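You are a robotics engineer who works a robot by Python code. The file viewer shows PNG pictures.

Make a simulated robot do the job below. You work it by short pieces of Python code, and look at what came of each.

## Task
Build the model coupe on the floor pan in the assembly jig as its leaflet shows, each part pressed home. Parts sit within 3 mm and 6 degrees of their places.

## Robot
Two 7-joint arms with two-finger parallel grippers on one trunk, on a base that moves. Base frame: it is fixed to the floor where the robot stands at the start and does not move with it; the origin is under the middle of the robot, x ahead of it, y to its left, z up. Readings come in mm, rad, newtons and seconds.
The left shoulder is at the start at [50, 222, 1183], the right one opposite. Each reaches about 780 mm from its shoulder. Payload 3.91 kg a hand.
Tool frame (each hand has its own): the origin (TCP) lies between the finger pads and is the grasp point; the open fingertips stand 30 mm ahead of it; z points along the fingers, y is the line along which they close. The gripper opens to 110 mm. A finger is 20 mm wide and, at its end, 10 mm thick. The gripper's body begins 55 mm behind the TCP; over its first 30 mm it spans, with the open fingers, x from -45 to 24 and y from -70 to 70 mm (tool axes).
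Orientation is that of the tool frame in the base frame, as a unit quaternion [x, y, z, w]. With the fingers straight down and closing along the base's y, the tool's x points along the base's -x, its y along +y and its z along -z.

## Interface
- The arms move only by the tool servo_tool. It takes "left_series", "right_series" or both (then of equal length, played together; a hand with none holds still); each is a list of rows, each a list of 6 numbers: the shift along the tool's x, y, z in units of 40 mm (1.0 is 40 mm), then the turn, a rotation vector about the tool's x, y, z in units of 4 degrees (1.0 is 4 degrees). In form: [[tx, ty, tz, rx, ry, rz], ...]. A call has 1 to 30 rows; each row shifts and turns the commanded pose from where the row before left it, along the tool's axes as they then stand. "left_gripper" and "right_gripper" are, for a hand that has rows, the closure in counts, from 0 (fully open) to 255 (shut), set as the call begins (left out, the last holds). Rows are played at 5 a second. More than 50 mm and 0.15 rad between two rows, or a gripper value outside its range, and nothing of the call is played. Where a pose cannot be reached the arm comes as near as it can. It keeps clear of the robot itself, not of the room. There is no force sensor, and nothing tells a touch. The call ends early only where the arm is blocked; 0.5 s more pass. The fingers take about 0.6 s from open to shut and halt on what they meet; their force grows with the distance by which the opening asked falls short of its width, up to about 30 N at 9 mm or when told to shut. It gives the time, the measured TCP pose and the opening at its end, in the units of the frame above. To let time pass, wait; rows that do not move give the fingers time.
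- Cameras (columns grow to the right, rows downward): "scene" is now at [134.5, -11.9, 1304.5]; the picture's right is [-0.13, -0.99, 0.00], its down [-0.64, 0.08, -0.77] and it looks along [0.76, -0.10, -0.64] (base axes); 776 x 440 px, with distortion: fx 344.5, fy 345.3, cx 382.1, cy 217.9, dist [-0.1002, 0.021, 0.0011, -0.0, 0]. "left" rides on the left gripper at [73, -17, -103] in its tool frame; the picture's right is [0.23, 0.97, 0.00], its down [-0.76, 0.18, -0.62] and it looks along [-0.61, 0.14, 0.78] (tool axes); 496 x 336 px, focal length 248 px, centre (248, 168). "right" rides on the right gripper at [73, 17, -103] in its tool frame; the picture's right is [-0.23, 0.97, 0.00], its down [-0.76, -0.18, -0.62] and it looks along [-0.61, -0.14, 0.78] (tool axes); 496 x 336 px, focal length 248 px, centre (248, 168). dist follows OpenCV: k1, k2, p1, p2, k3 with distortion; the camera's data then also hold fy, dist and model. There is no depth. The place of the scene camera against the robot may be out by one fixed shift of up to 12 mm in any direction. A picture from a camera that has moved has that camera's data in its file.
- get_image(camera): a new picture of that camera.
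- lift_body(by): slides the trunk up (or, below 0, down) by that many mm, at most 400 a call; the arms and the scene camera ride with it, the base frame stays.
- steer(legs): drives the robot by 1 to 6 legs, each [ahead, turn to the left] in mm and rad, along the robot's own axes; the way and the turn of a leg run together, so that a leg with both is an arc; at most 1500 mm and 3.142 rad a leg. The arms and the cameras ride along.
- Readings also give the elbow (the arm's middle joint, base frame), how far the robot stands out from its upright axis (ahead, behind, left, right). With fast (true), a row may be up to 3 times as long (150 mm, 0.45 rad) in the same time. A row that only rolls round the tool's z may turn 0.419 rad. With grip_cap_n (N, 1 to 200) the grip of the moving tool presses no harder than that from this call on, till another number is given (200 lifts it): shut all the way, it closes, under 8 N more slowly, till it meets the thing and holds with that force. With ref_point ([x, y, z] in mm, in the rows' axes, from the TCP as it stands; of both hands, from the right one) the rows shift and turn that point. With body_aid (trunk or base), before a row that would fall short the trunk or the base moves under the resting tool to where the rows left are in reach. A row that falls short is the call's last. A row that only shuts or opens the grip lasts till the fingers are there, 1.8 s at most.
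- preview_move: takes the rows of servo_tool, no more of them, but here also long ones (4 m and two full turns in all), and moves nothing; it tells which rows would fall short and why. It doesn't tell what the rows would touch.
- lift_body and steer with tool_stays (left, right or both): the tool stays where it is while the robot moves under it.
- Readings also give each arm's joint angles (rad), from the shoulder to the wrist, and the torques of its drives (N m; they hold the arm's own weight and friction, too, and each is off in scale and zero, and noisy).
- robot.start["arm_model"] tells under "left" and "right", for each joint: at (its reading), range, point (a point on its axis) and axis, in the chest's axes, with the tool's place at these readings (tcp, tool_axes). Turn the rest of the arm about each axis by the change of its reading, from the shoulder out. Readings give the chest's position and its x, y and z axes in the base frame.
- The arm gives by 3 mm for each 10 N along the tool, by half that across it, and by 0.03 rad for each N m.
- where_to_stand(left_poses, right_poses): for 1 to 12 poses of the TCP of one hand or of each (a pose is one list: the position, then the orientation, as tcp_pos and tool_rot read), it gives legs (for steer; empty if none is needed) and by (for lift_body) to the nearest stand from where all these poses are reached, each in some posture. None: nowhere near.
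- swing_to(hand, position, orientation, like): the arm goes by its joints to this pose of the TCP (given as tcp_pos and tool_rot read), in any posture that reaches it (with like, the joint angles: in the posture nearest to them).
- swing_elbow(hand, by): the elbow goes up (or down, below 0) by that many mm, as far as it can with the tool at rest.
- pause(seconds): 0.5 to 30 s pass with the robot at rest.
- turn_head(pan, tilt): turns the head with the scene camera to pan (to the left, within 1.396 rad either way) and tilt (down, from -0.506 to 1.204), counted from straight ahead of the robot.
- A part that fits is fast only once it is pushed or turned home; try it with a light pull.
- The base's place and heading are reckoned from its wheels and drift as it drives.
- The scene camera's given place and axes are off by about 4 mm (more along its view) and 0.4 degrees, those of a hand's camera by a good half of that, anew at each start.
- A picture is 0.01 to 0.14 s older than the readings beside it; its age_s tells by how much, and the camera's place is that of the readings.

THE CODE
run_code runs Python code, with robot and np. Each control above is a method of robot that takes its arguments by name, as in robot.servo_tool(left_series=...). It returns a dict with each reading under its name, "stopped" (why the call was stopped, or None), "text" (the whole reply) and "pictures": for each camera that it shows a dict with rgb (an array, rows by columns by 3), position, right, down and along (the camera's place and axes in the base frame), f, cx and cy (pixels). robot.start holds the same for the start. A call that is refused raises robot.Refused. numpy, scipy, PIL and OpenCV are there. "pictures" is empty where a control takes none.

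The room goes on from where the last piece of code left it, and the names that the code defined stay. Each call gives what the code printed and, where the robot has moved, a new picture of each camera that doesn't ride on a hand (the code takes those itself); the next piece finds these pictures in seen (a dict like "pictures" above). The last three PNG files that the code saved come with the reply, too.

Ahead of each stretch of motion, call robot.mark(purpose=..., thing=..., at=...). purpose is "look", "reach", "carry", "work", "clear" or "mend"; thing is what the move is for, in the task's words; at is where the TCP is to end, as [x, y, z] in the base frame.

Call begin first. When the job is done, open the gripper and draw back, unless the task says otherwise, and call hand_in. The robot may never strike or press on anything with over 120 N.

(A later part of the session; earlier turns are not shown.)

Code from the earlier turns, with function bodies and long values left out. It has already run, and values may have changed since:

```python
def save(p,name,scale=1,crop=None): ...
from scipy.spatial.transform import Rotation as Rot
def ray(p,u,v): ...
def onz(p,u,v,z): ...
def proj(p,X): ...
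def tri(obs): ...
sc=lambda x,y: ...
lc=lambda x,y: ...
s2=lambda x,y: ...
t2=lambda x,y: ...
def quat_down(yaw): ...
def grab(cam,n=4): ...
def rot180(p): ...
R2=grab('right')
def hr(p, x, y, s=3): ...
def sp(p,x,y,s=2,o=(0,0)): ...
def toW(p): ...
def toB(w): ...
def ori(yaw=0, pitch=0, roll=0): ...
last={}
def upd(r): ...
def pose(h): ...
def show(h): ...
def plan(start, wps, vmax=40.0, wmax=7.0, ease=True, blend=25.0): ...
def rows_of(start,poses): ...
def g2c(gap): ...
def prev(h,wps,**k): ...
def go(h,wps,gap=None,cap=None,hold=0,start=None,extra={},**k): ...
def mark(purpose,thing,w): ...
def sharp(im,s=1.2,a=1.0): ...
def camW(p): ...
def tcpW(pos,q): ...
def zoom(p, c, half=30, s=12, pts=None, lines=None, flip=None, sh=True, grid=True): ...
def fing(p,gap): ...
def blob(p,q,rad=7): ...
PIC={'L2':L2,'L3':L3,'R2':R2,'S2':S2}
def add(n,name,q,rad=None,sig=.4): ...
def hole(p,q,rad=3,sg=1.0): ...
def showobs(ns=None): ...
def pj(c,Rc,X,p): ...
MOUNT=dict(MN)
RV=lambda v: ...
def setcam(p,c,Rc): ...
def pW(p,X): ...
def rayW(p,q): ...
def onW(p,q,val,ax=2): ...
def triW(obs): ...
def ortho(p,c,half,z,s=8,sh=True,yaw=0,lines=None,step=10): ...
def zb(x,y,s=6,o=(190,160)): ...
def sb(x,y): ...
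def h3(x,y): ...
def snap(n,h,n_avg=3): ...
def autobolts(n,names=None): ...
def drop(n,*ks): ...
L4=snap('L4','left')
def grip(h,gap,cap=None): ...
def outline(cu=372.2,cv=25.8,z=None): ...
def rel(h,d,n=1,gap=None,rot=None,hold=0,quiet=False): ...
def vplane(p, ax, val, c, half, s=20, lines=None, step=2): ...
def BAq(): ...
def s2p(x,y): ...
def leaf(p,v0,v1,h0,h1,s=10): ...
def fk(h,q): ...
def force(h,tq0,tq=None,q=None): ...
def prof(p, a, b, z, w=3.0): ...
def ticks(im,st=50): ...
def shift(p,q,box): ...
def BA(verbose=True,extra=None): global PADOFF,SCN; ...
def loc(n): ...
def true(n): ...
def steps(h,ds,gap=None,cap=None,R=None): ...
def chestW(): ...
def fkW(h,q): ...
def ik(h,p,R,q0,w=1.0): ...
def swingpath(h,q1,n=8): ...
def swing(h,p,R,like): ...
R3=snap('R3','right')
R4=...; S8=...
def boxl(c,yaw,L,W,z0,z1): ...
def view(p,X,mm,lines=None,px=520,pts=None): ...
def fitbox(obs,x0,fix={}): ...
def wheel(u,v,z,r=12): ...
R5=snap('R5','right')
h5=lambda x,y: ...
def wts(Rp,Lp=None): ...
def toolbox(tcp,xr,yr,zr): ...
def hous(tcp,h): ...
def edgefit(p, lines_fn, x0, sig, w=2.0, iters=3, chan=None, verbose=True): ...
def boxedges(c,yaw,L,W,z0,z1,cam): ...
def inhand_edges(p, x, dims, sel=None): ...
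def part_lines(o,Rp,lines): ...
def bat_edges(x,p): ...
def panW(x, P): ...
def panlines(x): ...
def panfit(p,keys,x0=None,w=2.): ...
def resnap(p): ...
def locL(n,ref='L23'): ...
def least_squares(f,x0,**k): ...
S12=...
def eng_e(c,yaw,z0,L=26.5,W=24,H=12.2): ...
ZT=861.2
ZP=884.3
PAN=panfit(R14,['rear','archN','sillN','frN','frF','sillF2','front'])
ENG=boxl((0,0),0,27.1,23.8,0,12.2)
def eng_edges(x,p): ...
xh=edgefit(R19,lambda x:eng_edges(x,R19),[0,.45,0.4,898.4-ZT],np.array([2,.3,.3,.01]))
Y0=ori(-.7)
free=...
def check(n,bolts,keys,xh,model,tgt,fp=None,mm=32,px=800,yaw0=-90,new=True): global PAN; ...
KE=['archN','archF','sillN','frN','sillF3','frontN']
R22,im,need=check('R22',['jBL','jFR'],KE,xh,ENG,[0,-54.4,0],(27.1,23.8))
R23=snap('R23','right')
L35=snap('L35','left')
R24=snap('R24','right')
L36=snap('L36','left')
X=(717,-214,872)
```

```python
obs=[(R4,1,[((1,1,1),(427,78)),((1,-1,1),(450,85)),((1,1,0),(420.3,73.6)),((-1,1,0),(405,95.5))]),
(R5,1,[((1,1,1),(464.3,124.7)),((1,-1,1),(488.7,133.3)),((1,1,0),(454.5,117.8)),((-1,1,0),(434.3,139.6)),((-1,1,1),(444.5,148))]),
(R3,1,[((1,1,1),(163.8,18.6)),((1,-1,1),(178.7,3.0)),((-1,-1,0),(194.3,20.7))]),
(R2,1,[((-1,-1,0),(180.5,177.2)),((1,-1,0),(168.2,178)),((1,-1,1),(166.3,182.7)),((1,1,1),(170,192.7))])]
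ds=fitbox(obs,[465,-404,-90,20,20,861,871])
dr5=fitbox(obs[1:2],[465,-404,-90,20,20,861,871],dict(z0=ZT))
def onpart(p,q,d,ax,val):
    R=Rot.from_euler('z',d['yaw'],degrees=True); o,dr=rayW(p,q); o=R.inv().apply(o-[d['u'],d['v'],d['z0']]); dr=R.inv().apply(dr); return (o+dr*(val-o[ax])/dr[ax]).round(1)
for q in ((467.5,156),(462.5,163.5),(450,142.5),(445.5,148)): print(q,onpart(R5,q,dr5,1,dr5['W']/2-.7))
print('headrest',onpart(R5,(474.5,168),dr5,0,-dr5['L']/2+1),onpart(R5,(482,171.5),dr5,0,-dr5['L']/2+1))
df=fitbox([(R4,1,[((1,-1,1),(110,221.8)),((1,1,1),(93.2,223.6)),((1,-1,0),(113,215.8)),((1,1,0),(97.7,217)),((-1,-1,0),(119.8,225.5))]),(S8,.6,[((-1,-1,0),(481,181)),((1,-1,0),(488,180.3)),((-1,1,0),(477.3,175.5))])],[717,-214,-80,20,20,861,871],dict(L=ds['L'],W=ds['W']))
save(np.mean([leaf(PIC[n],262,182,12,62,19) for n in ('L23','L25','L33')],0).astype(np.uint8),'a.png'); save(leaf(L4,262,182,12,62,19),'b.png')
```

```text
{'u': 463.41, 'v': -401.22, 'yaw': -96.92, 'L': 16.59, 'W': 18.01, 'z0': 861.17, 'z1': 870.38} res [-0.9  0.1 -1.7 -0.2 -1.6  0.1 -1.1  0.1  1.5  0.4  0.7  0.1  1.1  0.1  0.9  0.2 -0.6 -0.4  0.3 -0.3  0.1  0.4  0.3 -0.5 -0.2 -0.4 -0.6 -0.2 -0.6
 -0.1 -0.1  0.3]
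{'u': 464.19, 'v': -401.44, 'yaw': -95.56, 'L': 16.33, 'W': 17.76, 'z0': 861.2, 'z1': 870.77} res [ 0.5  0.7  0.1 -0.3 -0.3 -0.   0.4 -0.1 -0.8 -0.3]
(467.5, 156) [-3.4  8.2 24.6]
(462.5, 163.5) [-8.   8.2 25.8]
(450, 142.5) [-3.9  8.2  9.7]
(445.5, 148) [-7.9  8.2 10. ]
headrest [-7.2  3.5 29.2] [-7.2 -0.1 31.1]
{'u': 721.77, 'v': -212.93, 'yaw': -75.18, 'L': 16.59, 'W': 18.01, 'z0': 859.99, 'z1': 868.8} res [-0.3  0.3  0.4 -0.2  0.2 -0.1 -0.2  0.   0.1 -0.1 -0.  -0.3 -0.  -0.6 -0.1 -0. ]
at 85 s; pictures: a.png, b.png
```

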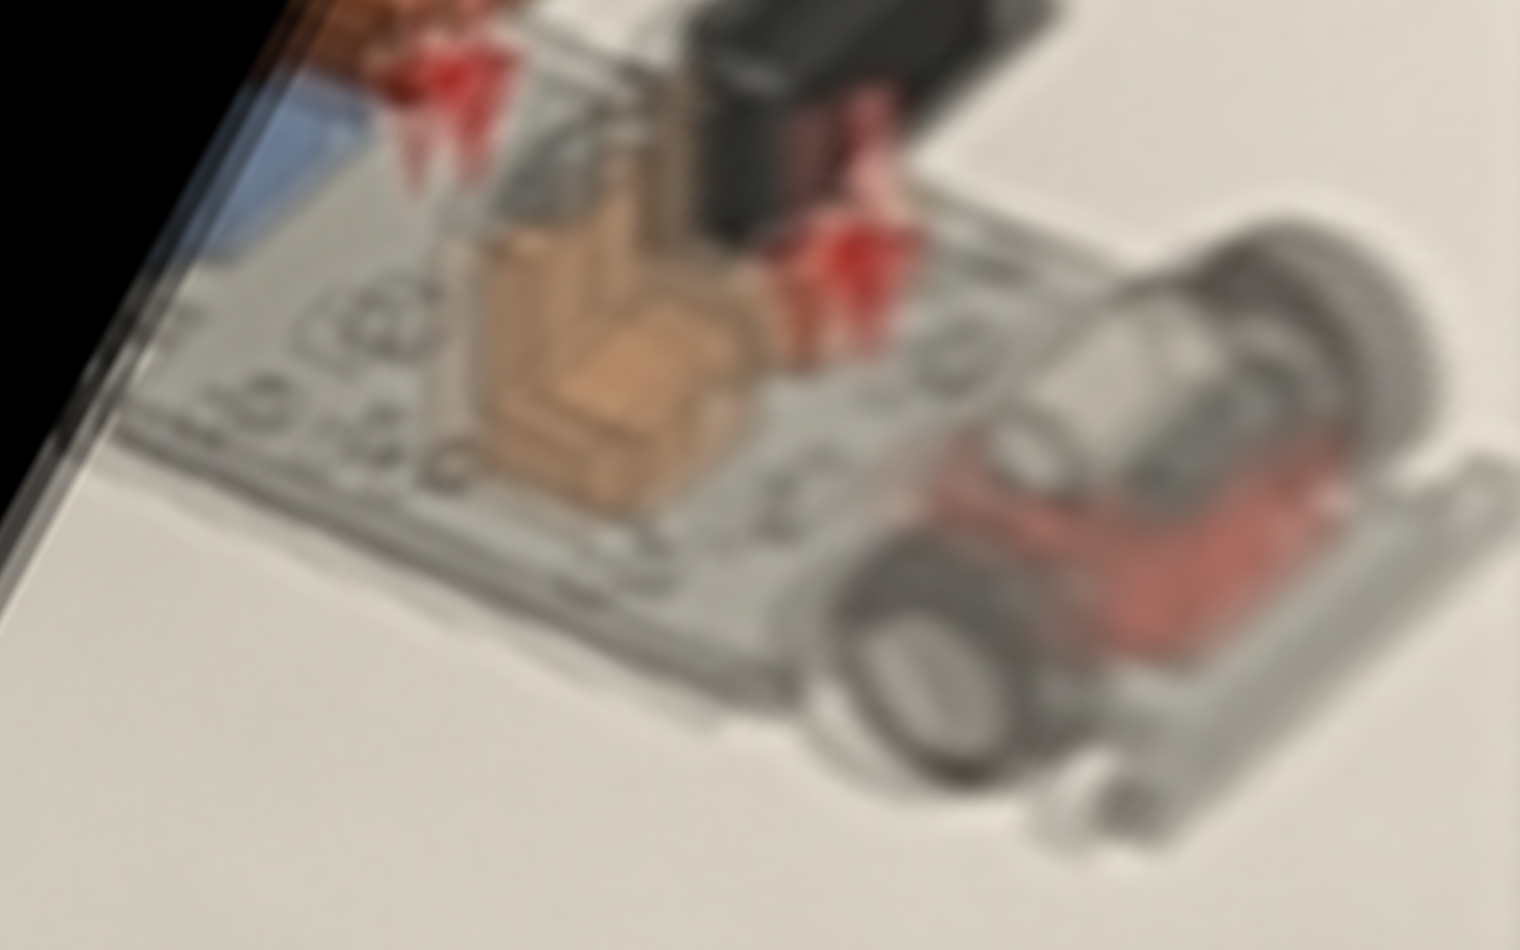

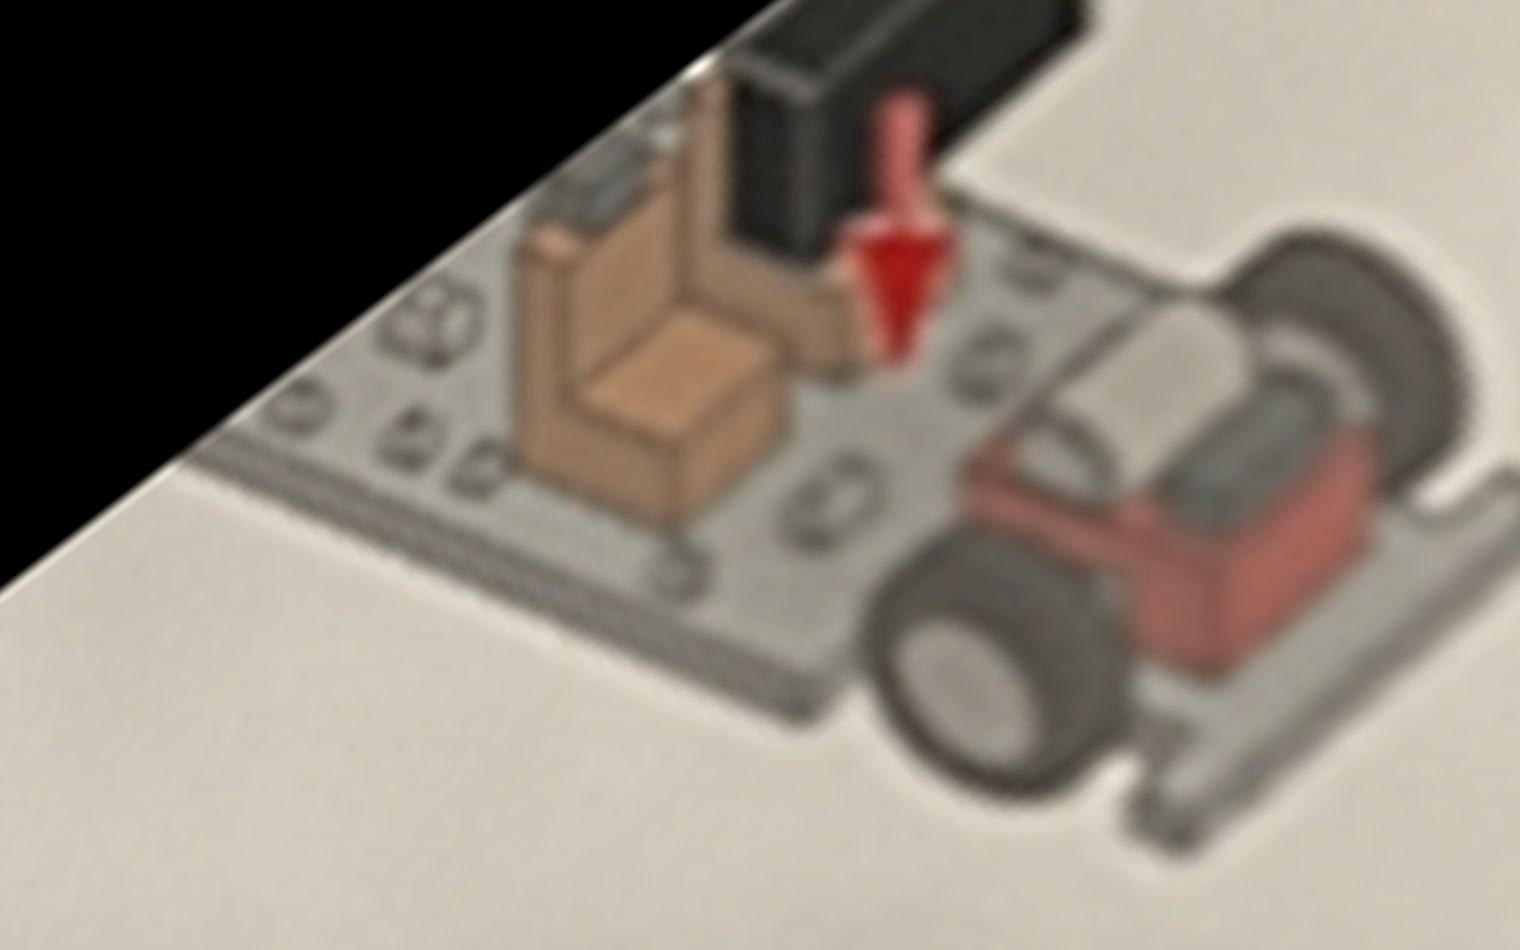

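```python
p,R=pose('right')
Ys=ori(-5.8)
mark("reach","seat",(464.7,-395.4,903.5))
wp=[((p[0],p[1],950),Y0),((380,-80,970),Y0),((455,-370,965),Ys),((464.7,-395.4,935),Ys)]
pv=prev('right',wp); print(pv)
if 'every row' in pv:
    r=go('right',wp[:1],vmax=25)
    r=go('right',wp[1:],gap=22)
    R25=snap('R25','right'); S13=snap('S13','scene')
def seat_lines(L=16.5,W=17.8,Hc=9.5,T=4.4,Hb=25.5):
    return boxl((0,0),0,L,W,0,Hc)+boxl((-L/2+T/2,0),0,T,W-1,Hc,Hb)[1:]
SEAT=seat_lines()
def wl(c,yaw,z0,lines): 
    R=Rot.from_euler('z',yaw,degrees=True); return [np.array([c[0],c[1],z0])+R.apply(l) for l in lines]
save(np.hstack([view(R25,(464,-401,872),24,l,px=750) for l in (None,wl((464.1,-401.4),-95.8,ZT,SEAT))]),'a.png')
save(zoom(S13,(362,378),(75,40),10),'b.png')
```

```text
every row is in reach
right W [371.46 -28.66 950.3 ] yaw -0.60 pitch 0.10 roll -0.13 gap 38.0 stopped None t 86.0 q [1.403, 0.389, -1.569, 2.152, 1.407, -1.606, 1.78] elb [ 409.66  -311.923 1133.4  ]
   err [ 0.581 -1.055  0.3  ] [-0.127 -0.1    0.097] rows 3 tq [13.86, -0.3, 4.01, 0.62, 0.04, -0.02, 0.02]
right W [ 462.526 -397.124  934.2  ] yaw -6.01 pitch -0.01 roll -0.23 gap 21.7 stopped None t 88.8 q [1.302, 1.393, -1.468, 1.864, 1.477, -1.433, 0.592] elb [ 201.235 -508.906 1166.8  ]
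   err [-2.174 -1.724 -0.8  ] [-0.226  0.037 -0.21 ] rows 12 tq [9.87, 4.21, 4.39, 0.52, -0.08, 0.03, 0.06]
at 89 s; pictures: scene, a.png, b.png
```

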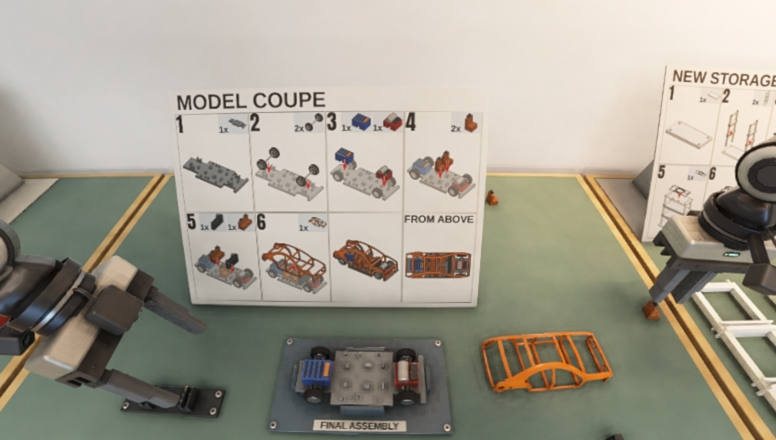

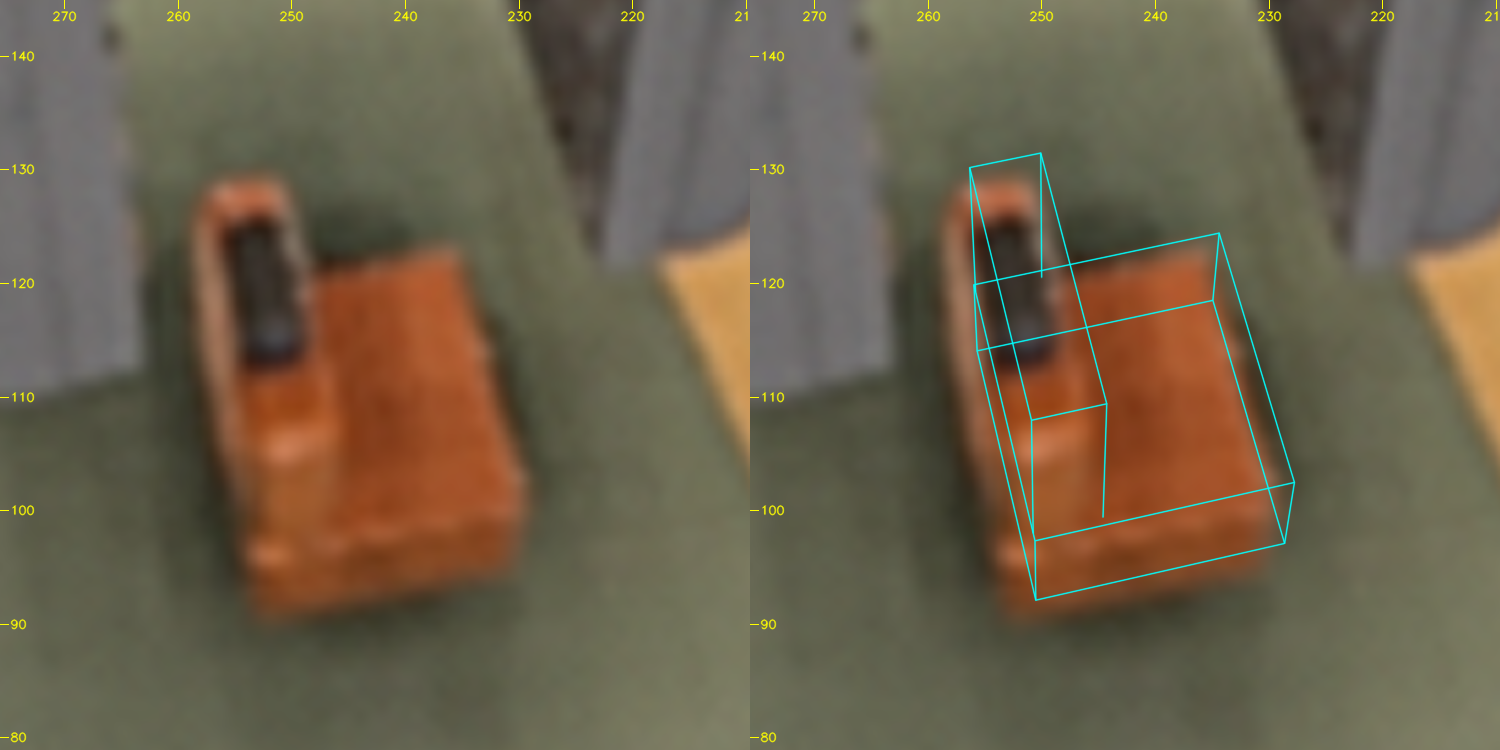

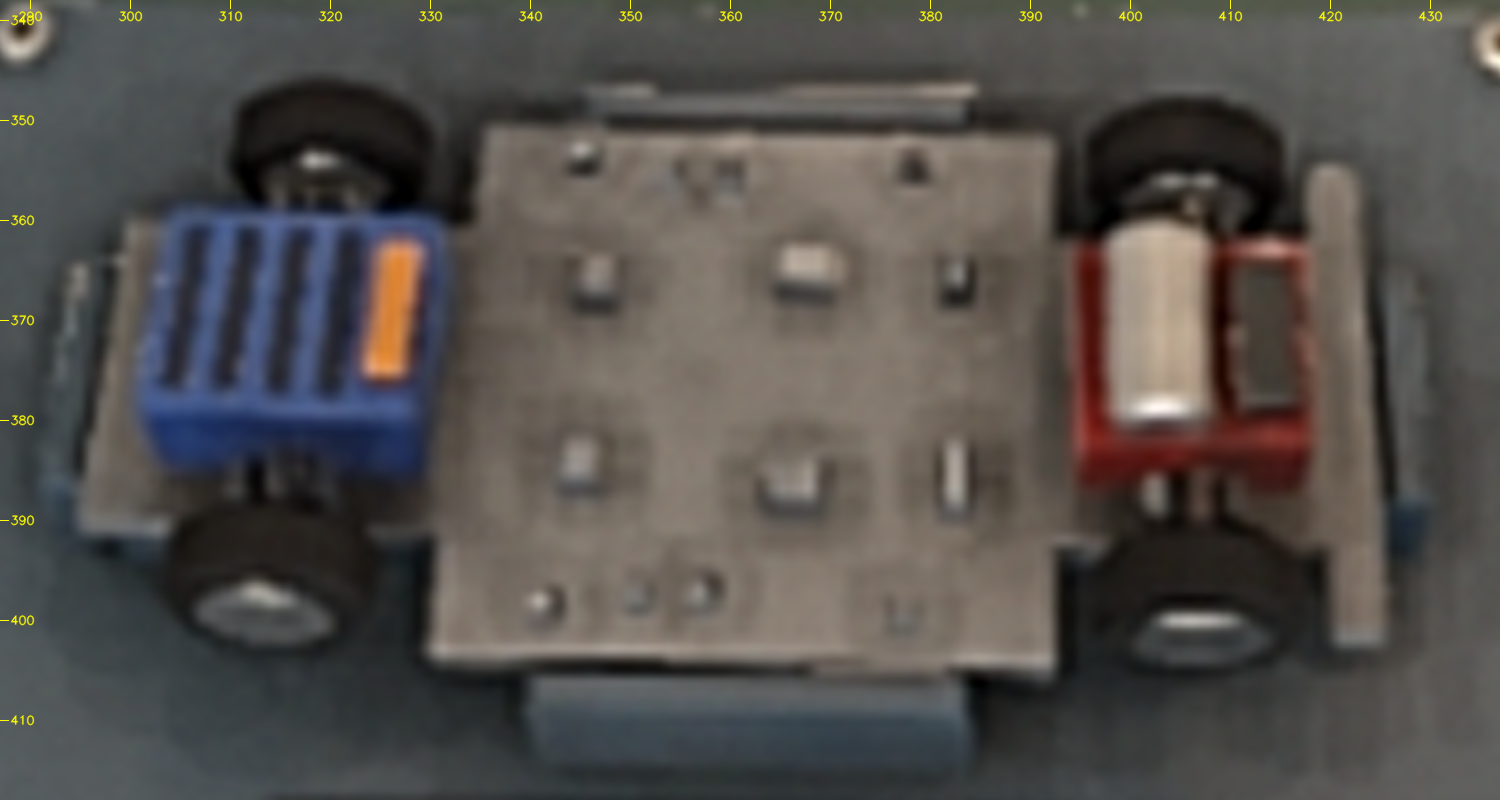

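```python
d=fitbox([(R25,1,[((1,1,1),(235.6,123.3)),((1,-1,1),(229,100.5)),((1,-1,0),(230.3,94.8)),((-1,-1,0),(253,90)),((-1,-1,1),(253.3,95.7))])],[464,-401,-95,16.5,17.8,861,871],dict(z0=ZT,z1=ZT+9.5))
def rotz(a): return Rot.from_euler('z',a,degrees=True)
c=np.array([d['u'],d['v'],ZT])+rotz(d['yaw']).apply([-6.05,0,42.3]); Ys=ori(d['yaw']+90); print(c)
r=go('right',[(c+[0,0,22],Ys),(c,Ys)],vmax=12,start=R25['tcp'])
R26=snap('R26','right'); print('fk',fkW('right',last['right_joint angles'])[1])
save(view(R26,(d['u'],d['v'],875),24,wl((d['u'],d['v']),d['yaw'],ZT,SEAT),px=900),'a.png')
```

```text
{'u': 463.4, 'v': -399.76, 'yaw': -96.99, 'L': 17.12, 'W': 18.4, 'z0': 861.2, 'z1': 870.7} res [-0.   0.   0.3 -0.2 -0.2  0.2  0.1  0.2 -0.1 -0.3]
[ 464.138 -393.754  903.5  ]
right W [ 464.793 -392.101  905.6  ] yaw -6.82 pitch -0.23 roll 0.01 gap 21.7 stopped None t 90.1 q [1.241, 1.361, -1.496, 1.838, 1.44, -1.353, 0.618] elb [ 210.113 -507.74  1157.9  ]
   err [0.655 1.653 2.1  ] [0.039 0.226 0.173] rows 5 tq [10.02, 4.21, 4.36, 0.23, -0.04, 0.07, 0.02]
fk [ 464.093 -391.879  904.564]
at 90 s; pictures: scene, a.png
```

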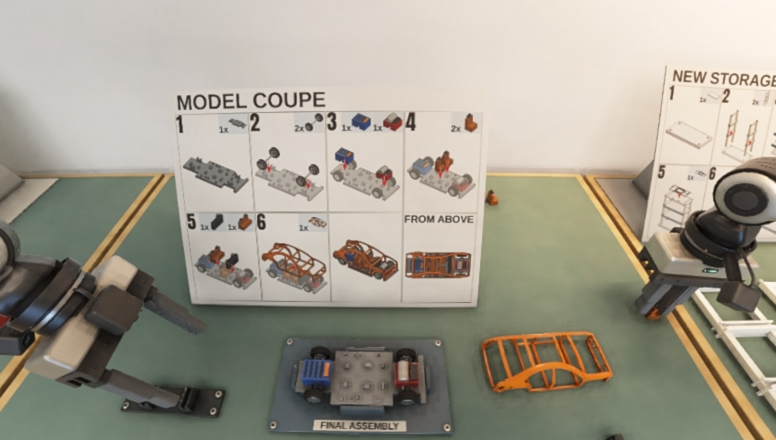

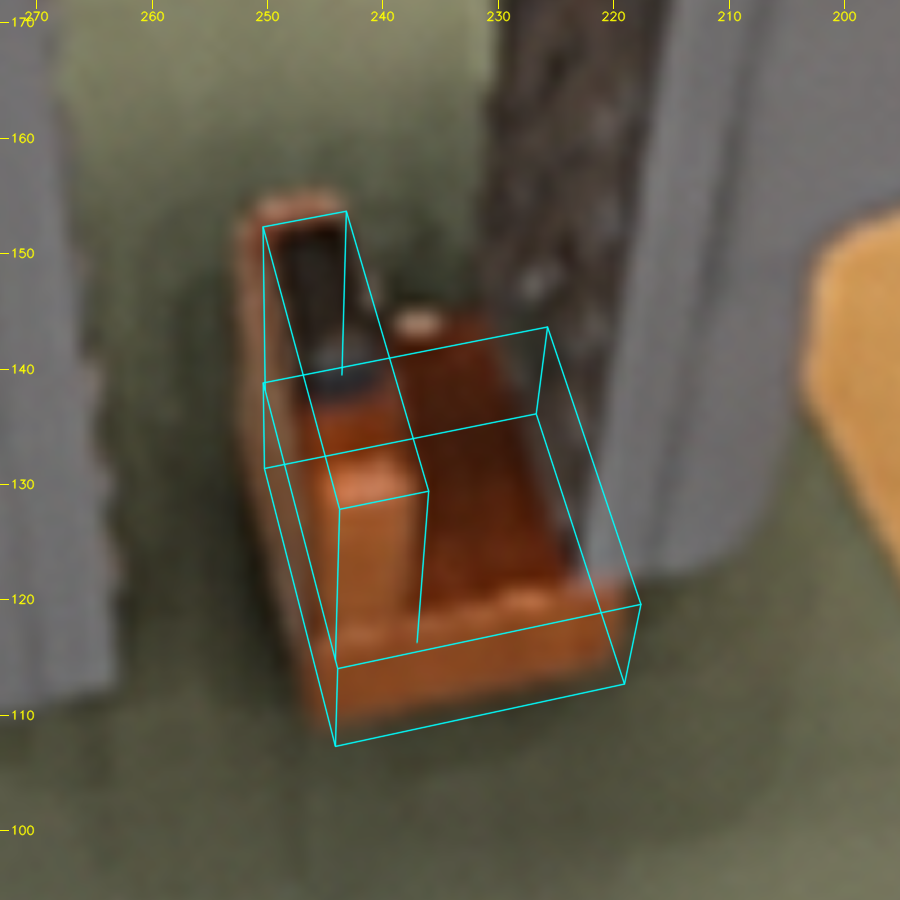

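```python
steps('right',[[0,-.7,0]]+[[0,0,0]]*4,gap=0,cap=25,R=Ys)
R27=snap('R27','right'); print('fk',fkW('right',last['right_joint angles'])[1], R27['given'][0]-R27['tcp'][1].apply(MOUNT['right'][0]))
SEAT=seat_lines(17,18.2,9.5,4.4,25.5)
xh=np.array([-0.5,-5.85,0,43.4])
o,Rp=inhand_edges(R27,xh,(0,0,0))
save(np.hstack([view(R27,o+[0,0,12],22,l,px=750) for l in (None,part_lines(o,Rp,SEAT))]),'a.png')
```

```text
right W [ 464.771 -392.199  905.5  ] yaw -6.82 pitch -0.11 roll 0.01 gap 4.4 stopped None t 91.9 q [1.241, 1.361, -1.496, 1.838, 1.438, -1.353, 0.618] elb [ 210.113 -507.74  1157.9  ]
   asked [ 0.  -0.7  0. ] moved [-0.  -0.1 -0.1] tq [10.26, 4.51, 4.33, 0.37, 0.01, 0.0, 0.02]
fk [ 464.27  -392.205  904.563] [ 464.524 -394.077  905.893]
at 92 s; pictures: scene, a.png
```

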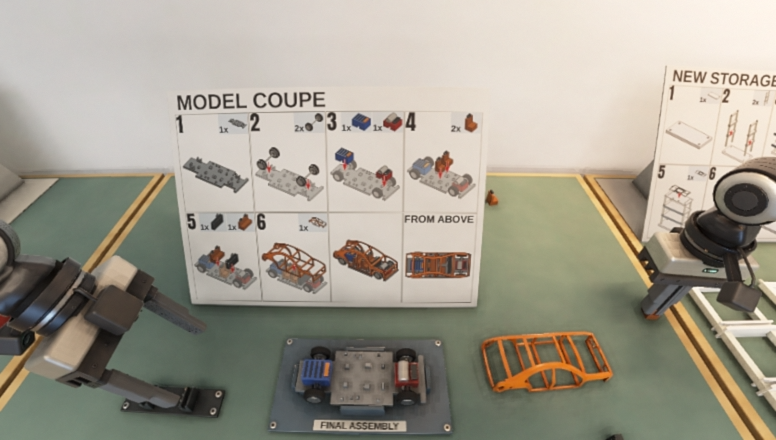

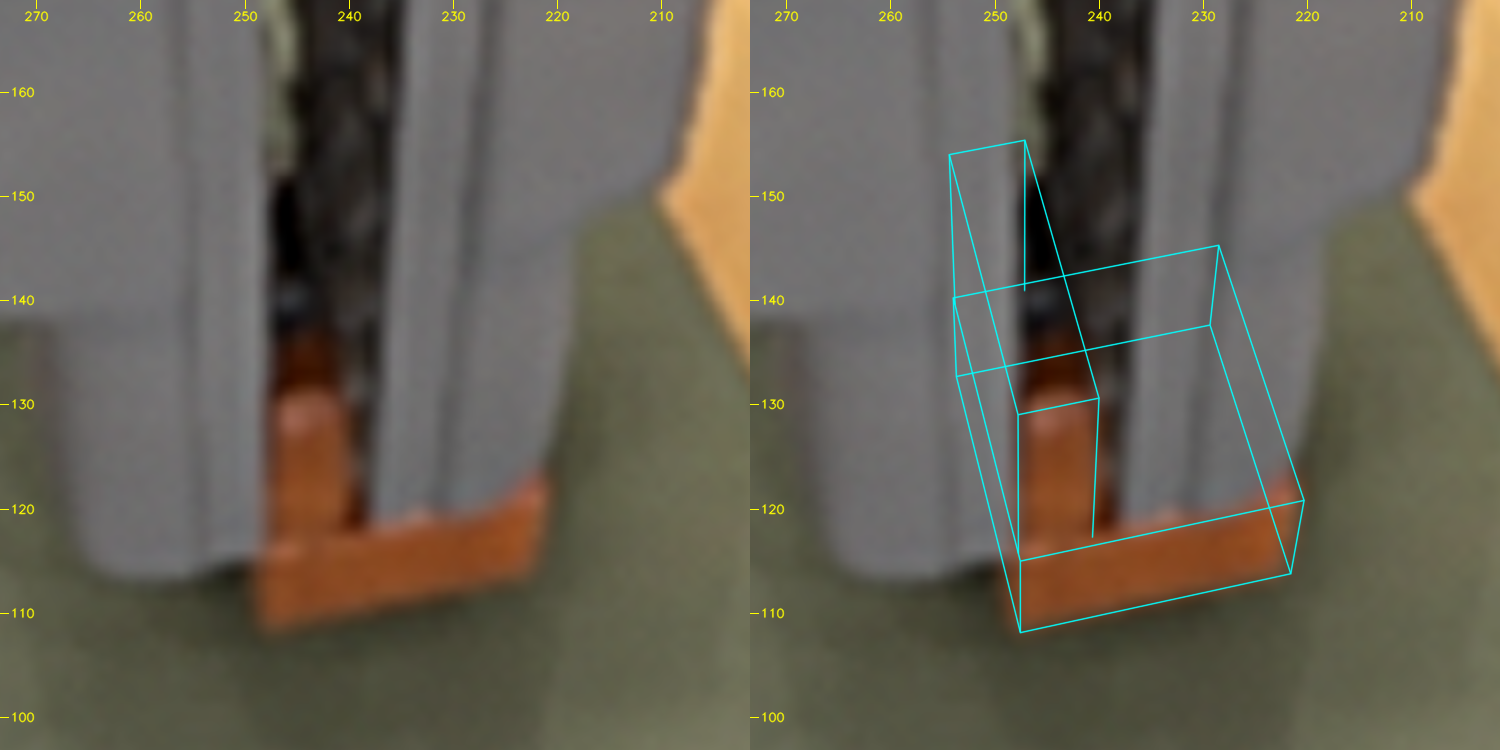

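```python
xh=np.array([-0.5,-5.55,0,43.4])
mark("carry","seat",(384.5,24.4,927.7))
Y0=ori(-.6); p,R=pose('right')
wp=[((p[0],p[1]+2,940),Ys),((450,-350,980),Ys),((388,-10,975),Y0),((384.5,24.4,955),Y0),((384.5,24.4,937),Y0)]
r=go('right',wp); free=last['right_joint torques']
R28=snap('R28','right'); save(rot180(R28),'a.png',2)
KS=['archN','archF','sillN','frN','frF','frontN']
R28,im,need=check('R28',['jBL','jFR','jBR'],KS,xh,SEAT,[13,-7.65,0],(17,18.2),new=False)
L37=snap('L37','left'); locL('L37'); o,Rp=inhand_edges(R28,xh,(0,0,0))
save(np.hstack([im,view(L37,o+[0,0,0],36,part_lines(o,Rp,SEAT[:2])+[panlines(PAN)],px=800)]),'b.png')
```

```text
right W [386.305  25.498 937.5  ] yaw -1.18 pitch 0.03 roll 0.34 gap 4.4 stopped None t 95.1 q [1.393, 0.209, -1.6, 1.957, 1.384, -1.571, 1.778] elb [ 419.933 -261.65  1130.4  ]
   err [1.805 1.098 0.5  ] [ 0.341 -0.04  -0.585] rows 14 tq [14.27, 0.38, 4.28, 1.08, -0.03, 0.08, 0.03]
jBL [0.66 1.17]; jFR [1.56 0.41]; jBR [0.99 0.37]; 
R28 dpose [-0.71 -0.56 -0.09  0.05  0.02 -0.13] res [ 0.1 -0.1  0.1  0.1 -0.2 -0. ] [385.59  24.94 937.41]
fit [371.57  26.37  -0.59] n 37 rms px 0.21
part base [386.05  19.55 893.99] [-91.02   0.23   0.07] target [384.49  18.59 884.3 ] NEED [-1.55 -0.97 -9.69] dyaw 0.42
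L37 dpose [-1.69 -0.74  1.36 -0.19 -0.45 -0.3 ] res [-0.3 -0.1 -0.2  0.2 -0.   0.3  0.1 -0.4  0.7  0.4 -0.1 -0. ] [365.35 234.61 946.16]
at 95 s; pictures: scene, a.png, b.png
```

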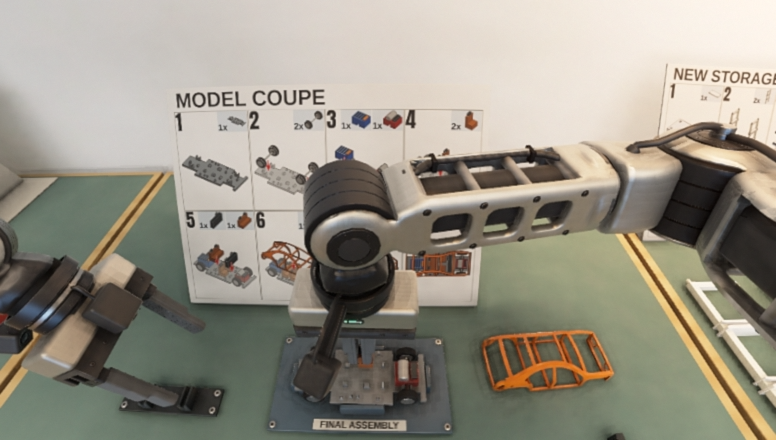

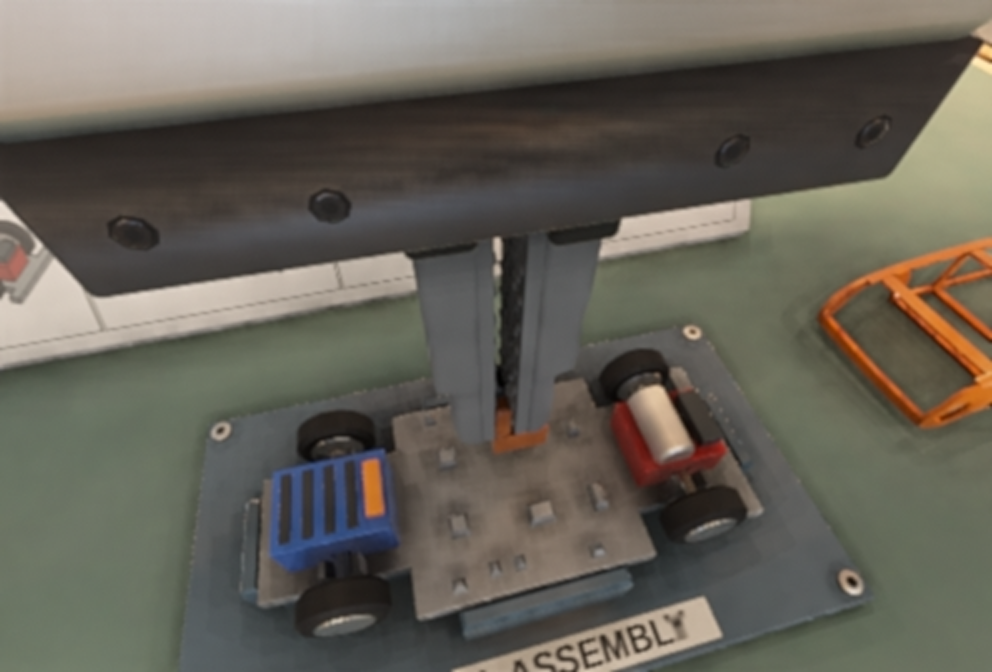

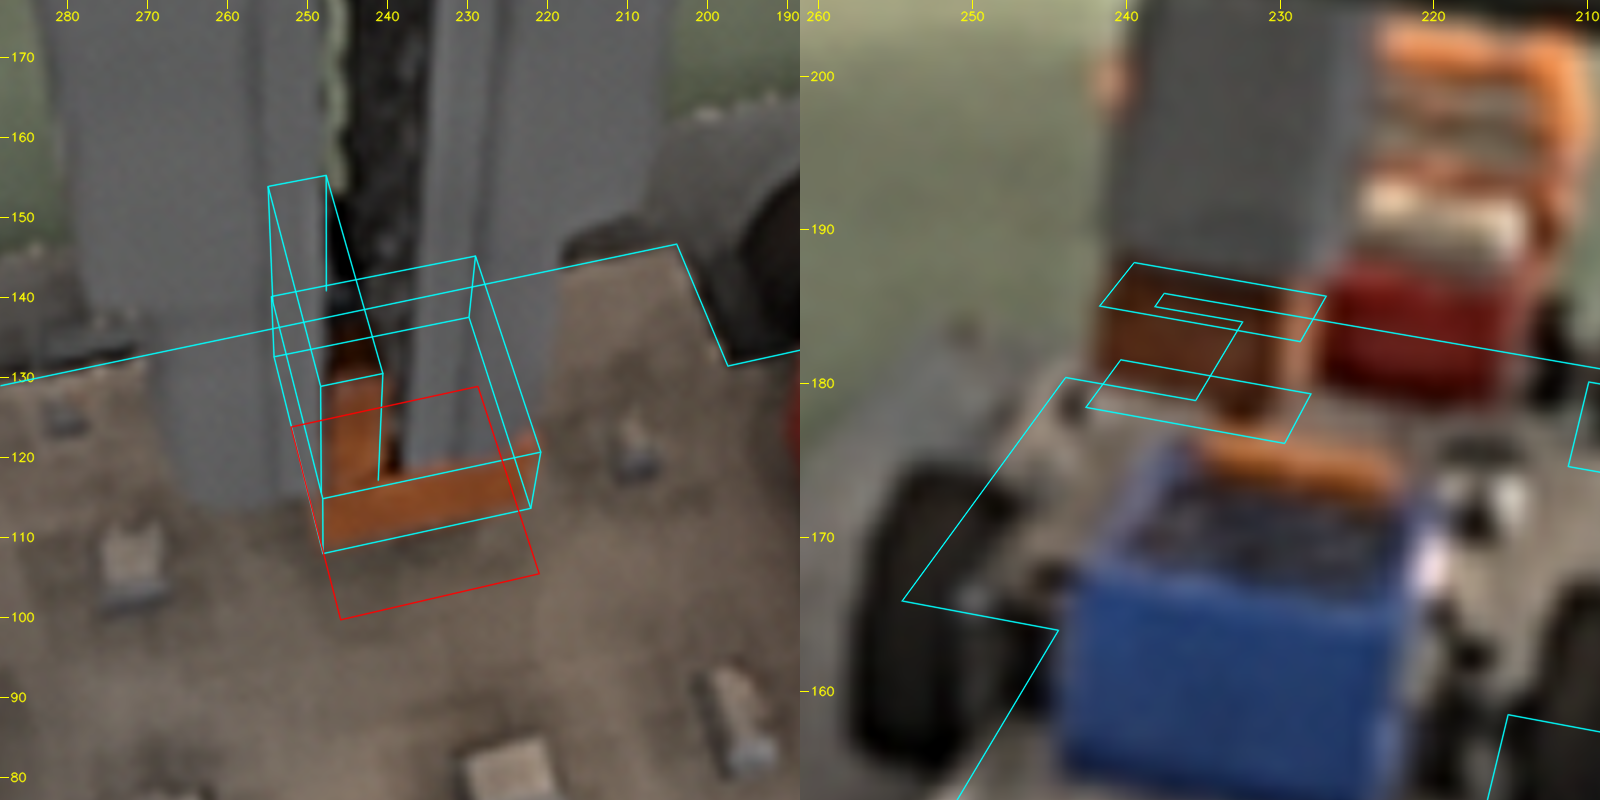

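```python
def peg(b,a,Lb,La,h=4.5,t=.9):
    lo=[(b+sb*Lb/2,a+sa*La/2,0) for sb,sa in((1,1),(1,-1),(-1,-1),(-1,1),(1,1))]; hi=[(b+sb*(Lb/2-t),a+sa*(La/2-t),h) for sb,sa in((1,1),(1,-1),(-1,-1),(-1,1),(1,1))]
    return [panW(PAN,lo),panW(PAN,hi)]
def pegs(): return peg(-13,-7.65,6.5,7.6)+peg(13,-7.65,6.5,7.6)+peg(11.1,17.5,6,6.2)+peg(-11.1,17.5,6,6.2)+peg(-12.3,-26.7,8.5,4.6)+peg(12.3,-26.7,6,4.6)
steps('right',[[-1.4,-.6,-2,0,0,.35],[0,0,-1.7]],R=Y0)
R29,im,need=check('R29',['jBL','jFR','jBR'],KS,xh,SEAT,[13,-7.65,0],(17,18.2)); print(force('right',free))
save(ortho(R29,(372,20),(34,45),ZP,14,lines=[panlines(PAN)]),'a.png')
save(view(R29,panW(PAN,[0,-5,0]),36,pegs()+[panlines(PAN)],px=1100),'b.png')
```

```text
right W [385.485  24.145 935.4  ] yaw -0.72 pitch 0.04 roll 0.34 gap 4.4 stopped None t 95.8 q [1.388, 0.213, -1.607, 1.96, 1.375, -1.566, 1.772] elb [ 417.478 -262.528 1128.3  ]
   asked [-1.4 -0.6 -3.7] moved [-0.8 -1.4 -2.1] tq [14.02, -0.83, 4.27, 0.56, -0.02, 0.06, -0.03]
jBL [0.83 2.26]; jFR [-0.22  1.47]; jBR [0.01 1.61]; 
R29 dpose [-0.83 -0.06 -1.38  0.04  0.03 -0.11] res [-0.1 -0.2  0.1  0.1 -0.1 -0.1] [384.66  24.08 934.02]
fit [371.7   26.4   -0.66] n 39 rms px 0.24
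part base [385.12  18.7  890.59] [-90.54   0.23   0.01] target [384.62  18.6  884.3 ] NEED [-0.5  -0.1  -6.29] dyaw -0.12
(array([ 0.3, -0.3,  0.2]), array([-0.11, -1.05,  0.02, -0.6 , -0.04, -0.1 , -0.06]))
at 96 s; pictures: scene, a.png, b.png
```

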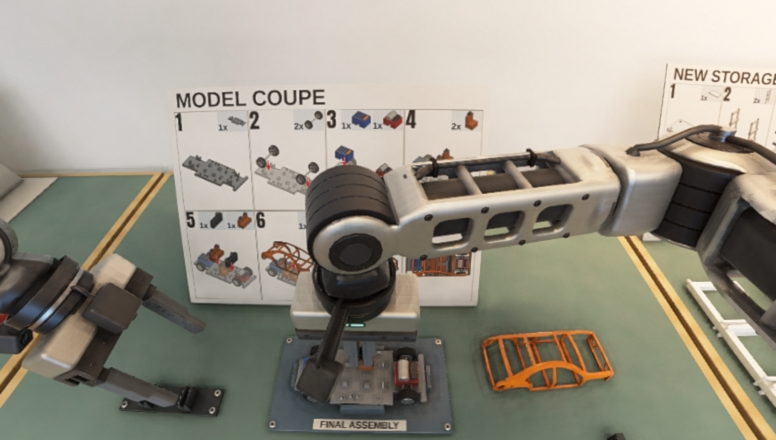

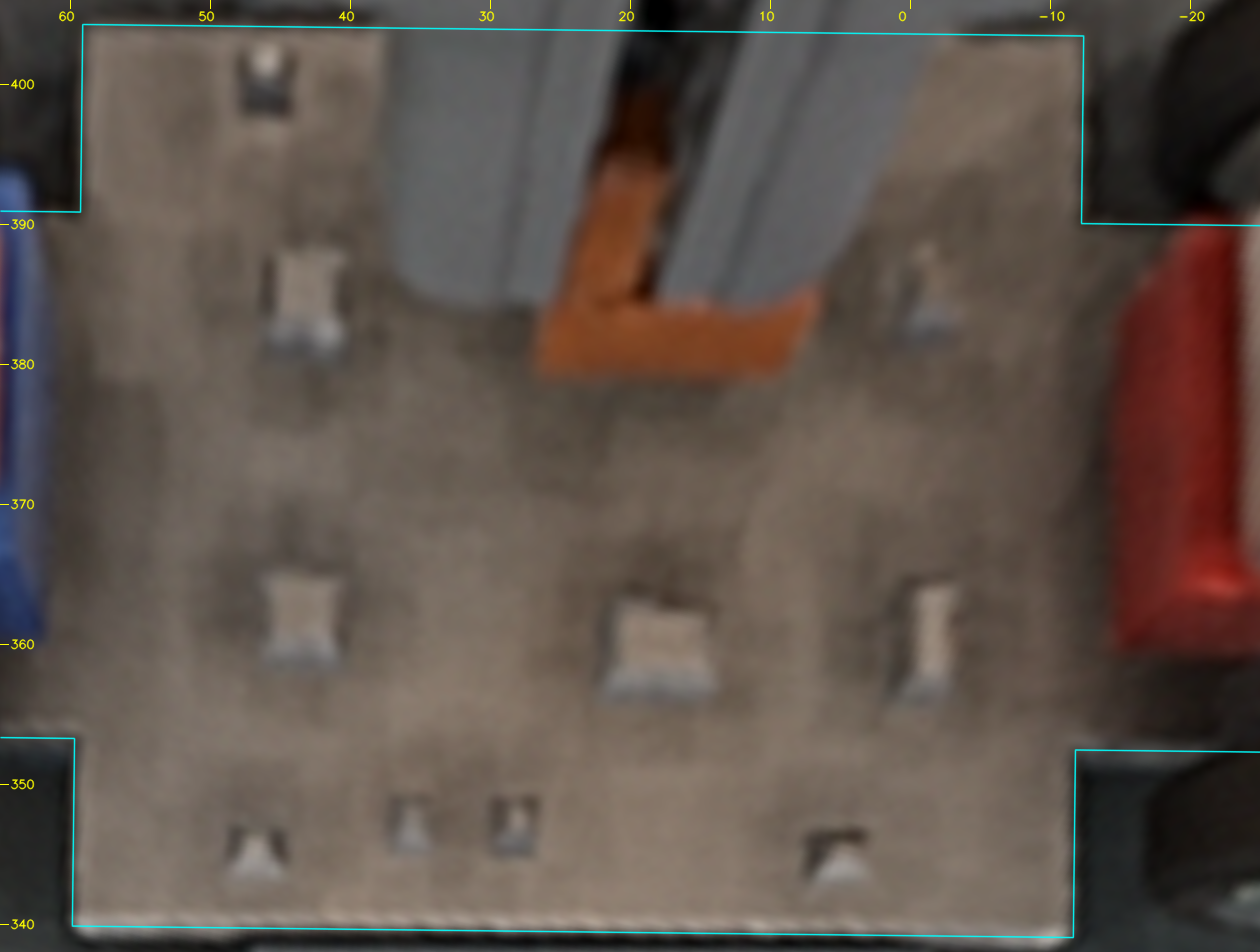

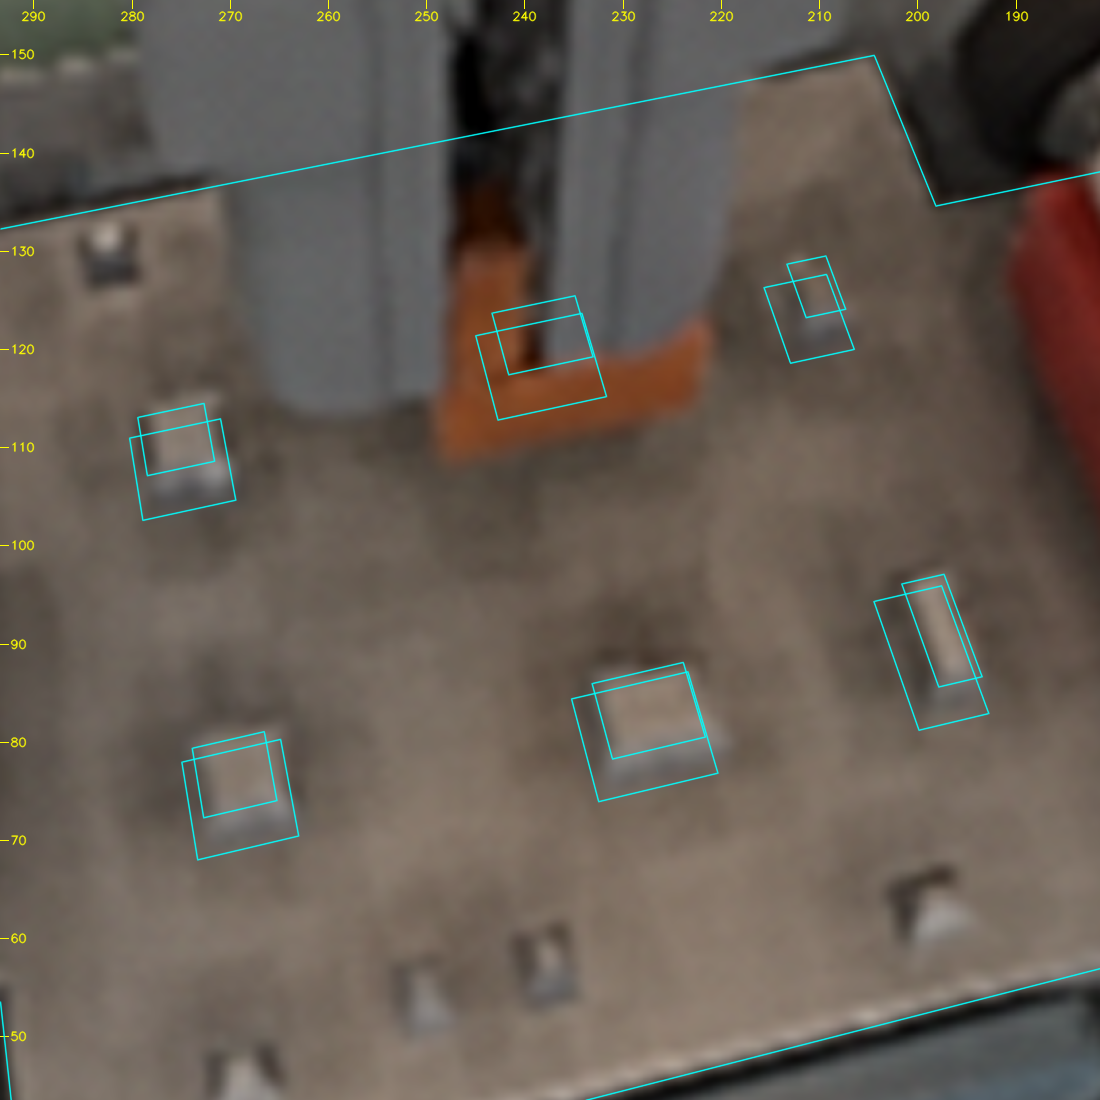

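```python
import inspect
show('right')
print(xh, PAN, free)
```

```text
right W [385.485  24.145 935.4  ] yaw -0.72 pitch 0.04 roll 0.34 gap 4.4 stopped None t 95.8 q [1.388, 0.213, -1.607, 1.96, 1.375, -1.566, 1.772] elb [ 417.478 -262.528 1128.3  ]
[-0.5  -5.55  0.   43.4 ] [371.705  26.395  -0.66 ] [14.27, 0.38, 4.28, 1.08, -0.03, 0.08, 0.03]
at 96 s; pictures: none, as the robot has not moved
```

```python
p,im,need=check('R30',['jBL','jFR','jBR'],KS,xh,SEAT,[13,-8.1,0],(17,18.2))
save(im,'a',1); save(p['rgb'],'b',2)
print(PAN)
```

```text
jBL [0.83 2.26]; jFR [-0.23  1.47]; jBR [0.01 1.61]; 
R30 dpose [-0.82 -0.06 -1.39  0.03  0.03 -0.11] res [-0.1 -0.2  0.1  0.1 -0.1 -0.1] [384.66  24.08 934.01]
fit [371.71  26.4   -0.66] n 39 rms px 0.24
part base [385.12  18.7  890.59] [-90.54   0.23   0.01] target [384.62  18.15 884.3 ] NEED [-0.5  -0.55 -6.29] dyaw -0.11
Traceback (most recent call last):
  File "code86", line 3, in <module>
    save(im,'a',1); save(p['rgb'],'b',2)
    ~~~~^^^^^^^^^^
  File "code1", line 9, in save
    Image.fromarray(np.ascontiguousarray(im)).save(name)
    ~~~~~~~~~~~~~~~~~~~~~~~~~~~~~~~~~~~~~~~~~~~~~~^^^^^^
ValueError: unknown file extension:
at 96 s; pictures: none, as the robot has not moved
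```

```python
save(im,'a.png',1); save(p['rgb'],'b.png',2)
```

```text
at 96 s; pictures: a.png, b.png
```

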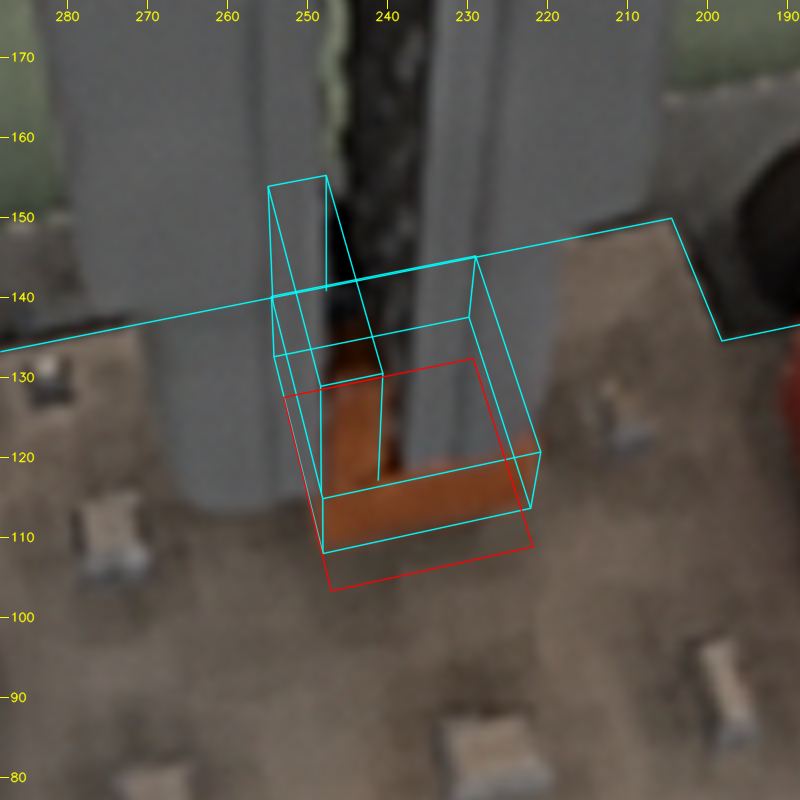

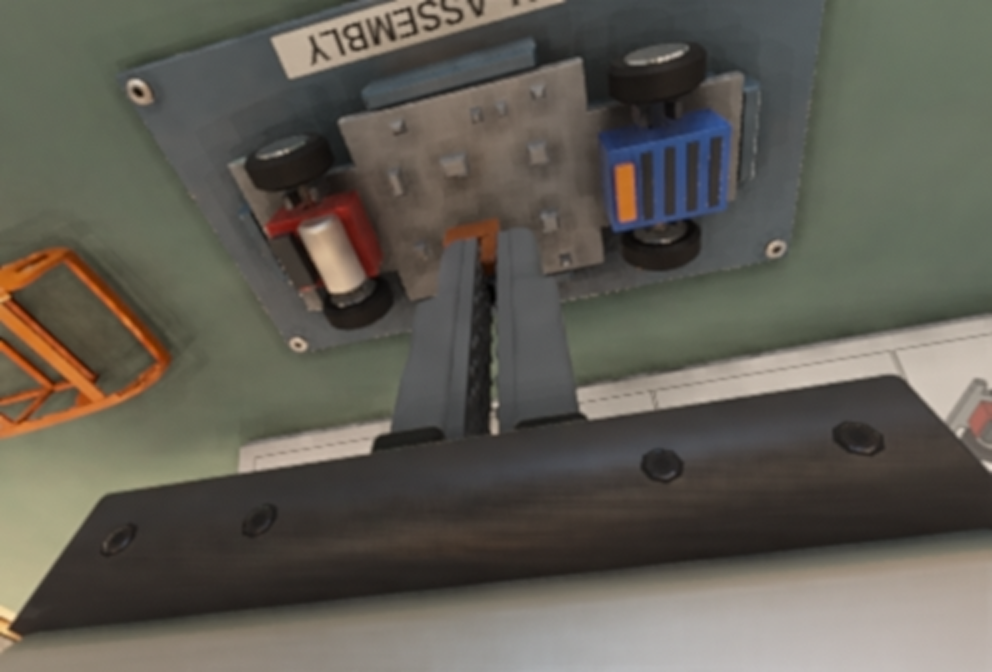

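```python
T=panW(PAN,[13,-8.1,0])
mark('carry','seat',pose('right')[0]+[-.3,-.5,-6.3])
steps('right',[[-.3,-.55,-0.8],[0,0,-2.2],[0,0,-2.5],[0,0,-2.5]],R=Y0)
print(force('right',free))
p,im,need=check('R31',['jBL','jFR','jBR'],KS,xh,SEAT,[13,-8.1,0],(17,18.2))
save(im,'a.png',1)
```

```text
right W [384.103  23.023 927.6  ] yaw -0.72 pitch 0.14 roll 0.22 gap 4.4 stopped None t 96.9 q [1.375, 0.215, -1.62, 1.958, 1.358, -1.557, 1.77] elb [ 421.419 -264.14  1124.4  ]
   asked [-0.3  -0.55 -8.  ] moved [-1.4 -1.1 -7.8] tq [12.6, -0.94, 3.38, 0.54, 0.15, 0.07, -0.02]
(array([ 1.2, -0.3,  3.6]), array([-0.41, -1.11,  0.2 , -0.68, -0.06, -0.11, -0.05]))
jBL [-0.06  0.74]; jFR [-0.6  -0.52]; jBR [-0.34  0.06]; 
R31 dpose [ 0.04  0.12 -0.38  0.04 -0.   -0.15] res [ 0.  -0.1  0.1  0.1 -0.1 -0. ] [384.14  23.14 927.22]
fit [371.5   26.35  -0.62] n 40 rms px 0.29
part base [384.71  17.7  883.8 ] [-90.52   0.15   0.15] target [384.41  18.11 884.3 ] NEED [-0.3   0.41  0.5 ] dyaw -0.09
at 97 s; pictures: scene, a.png
```

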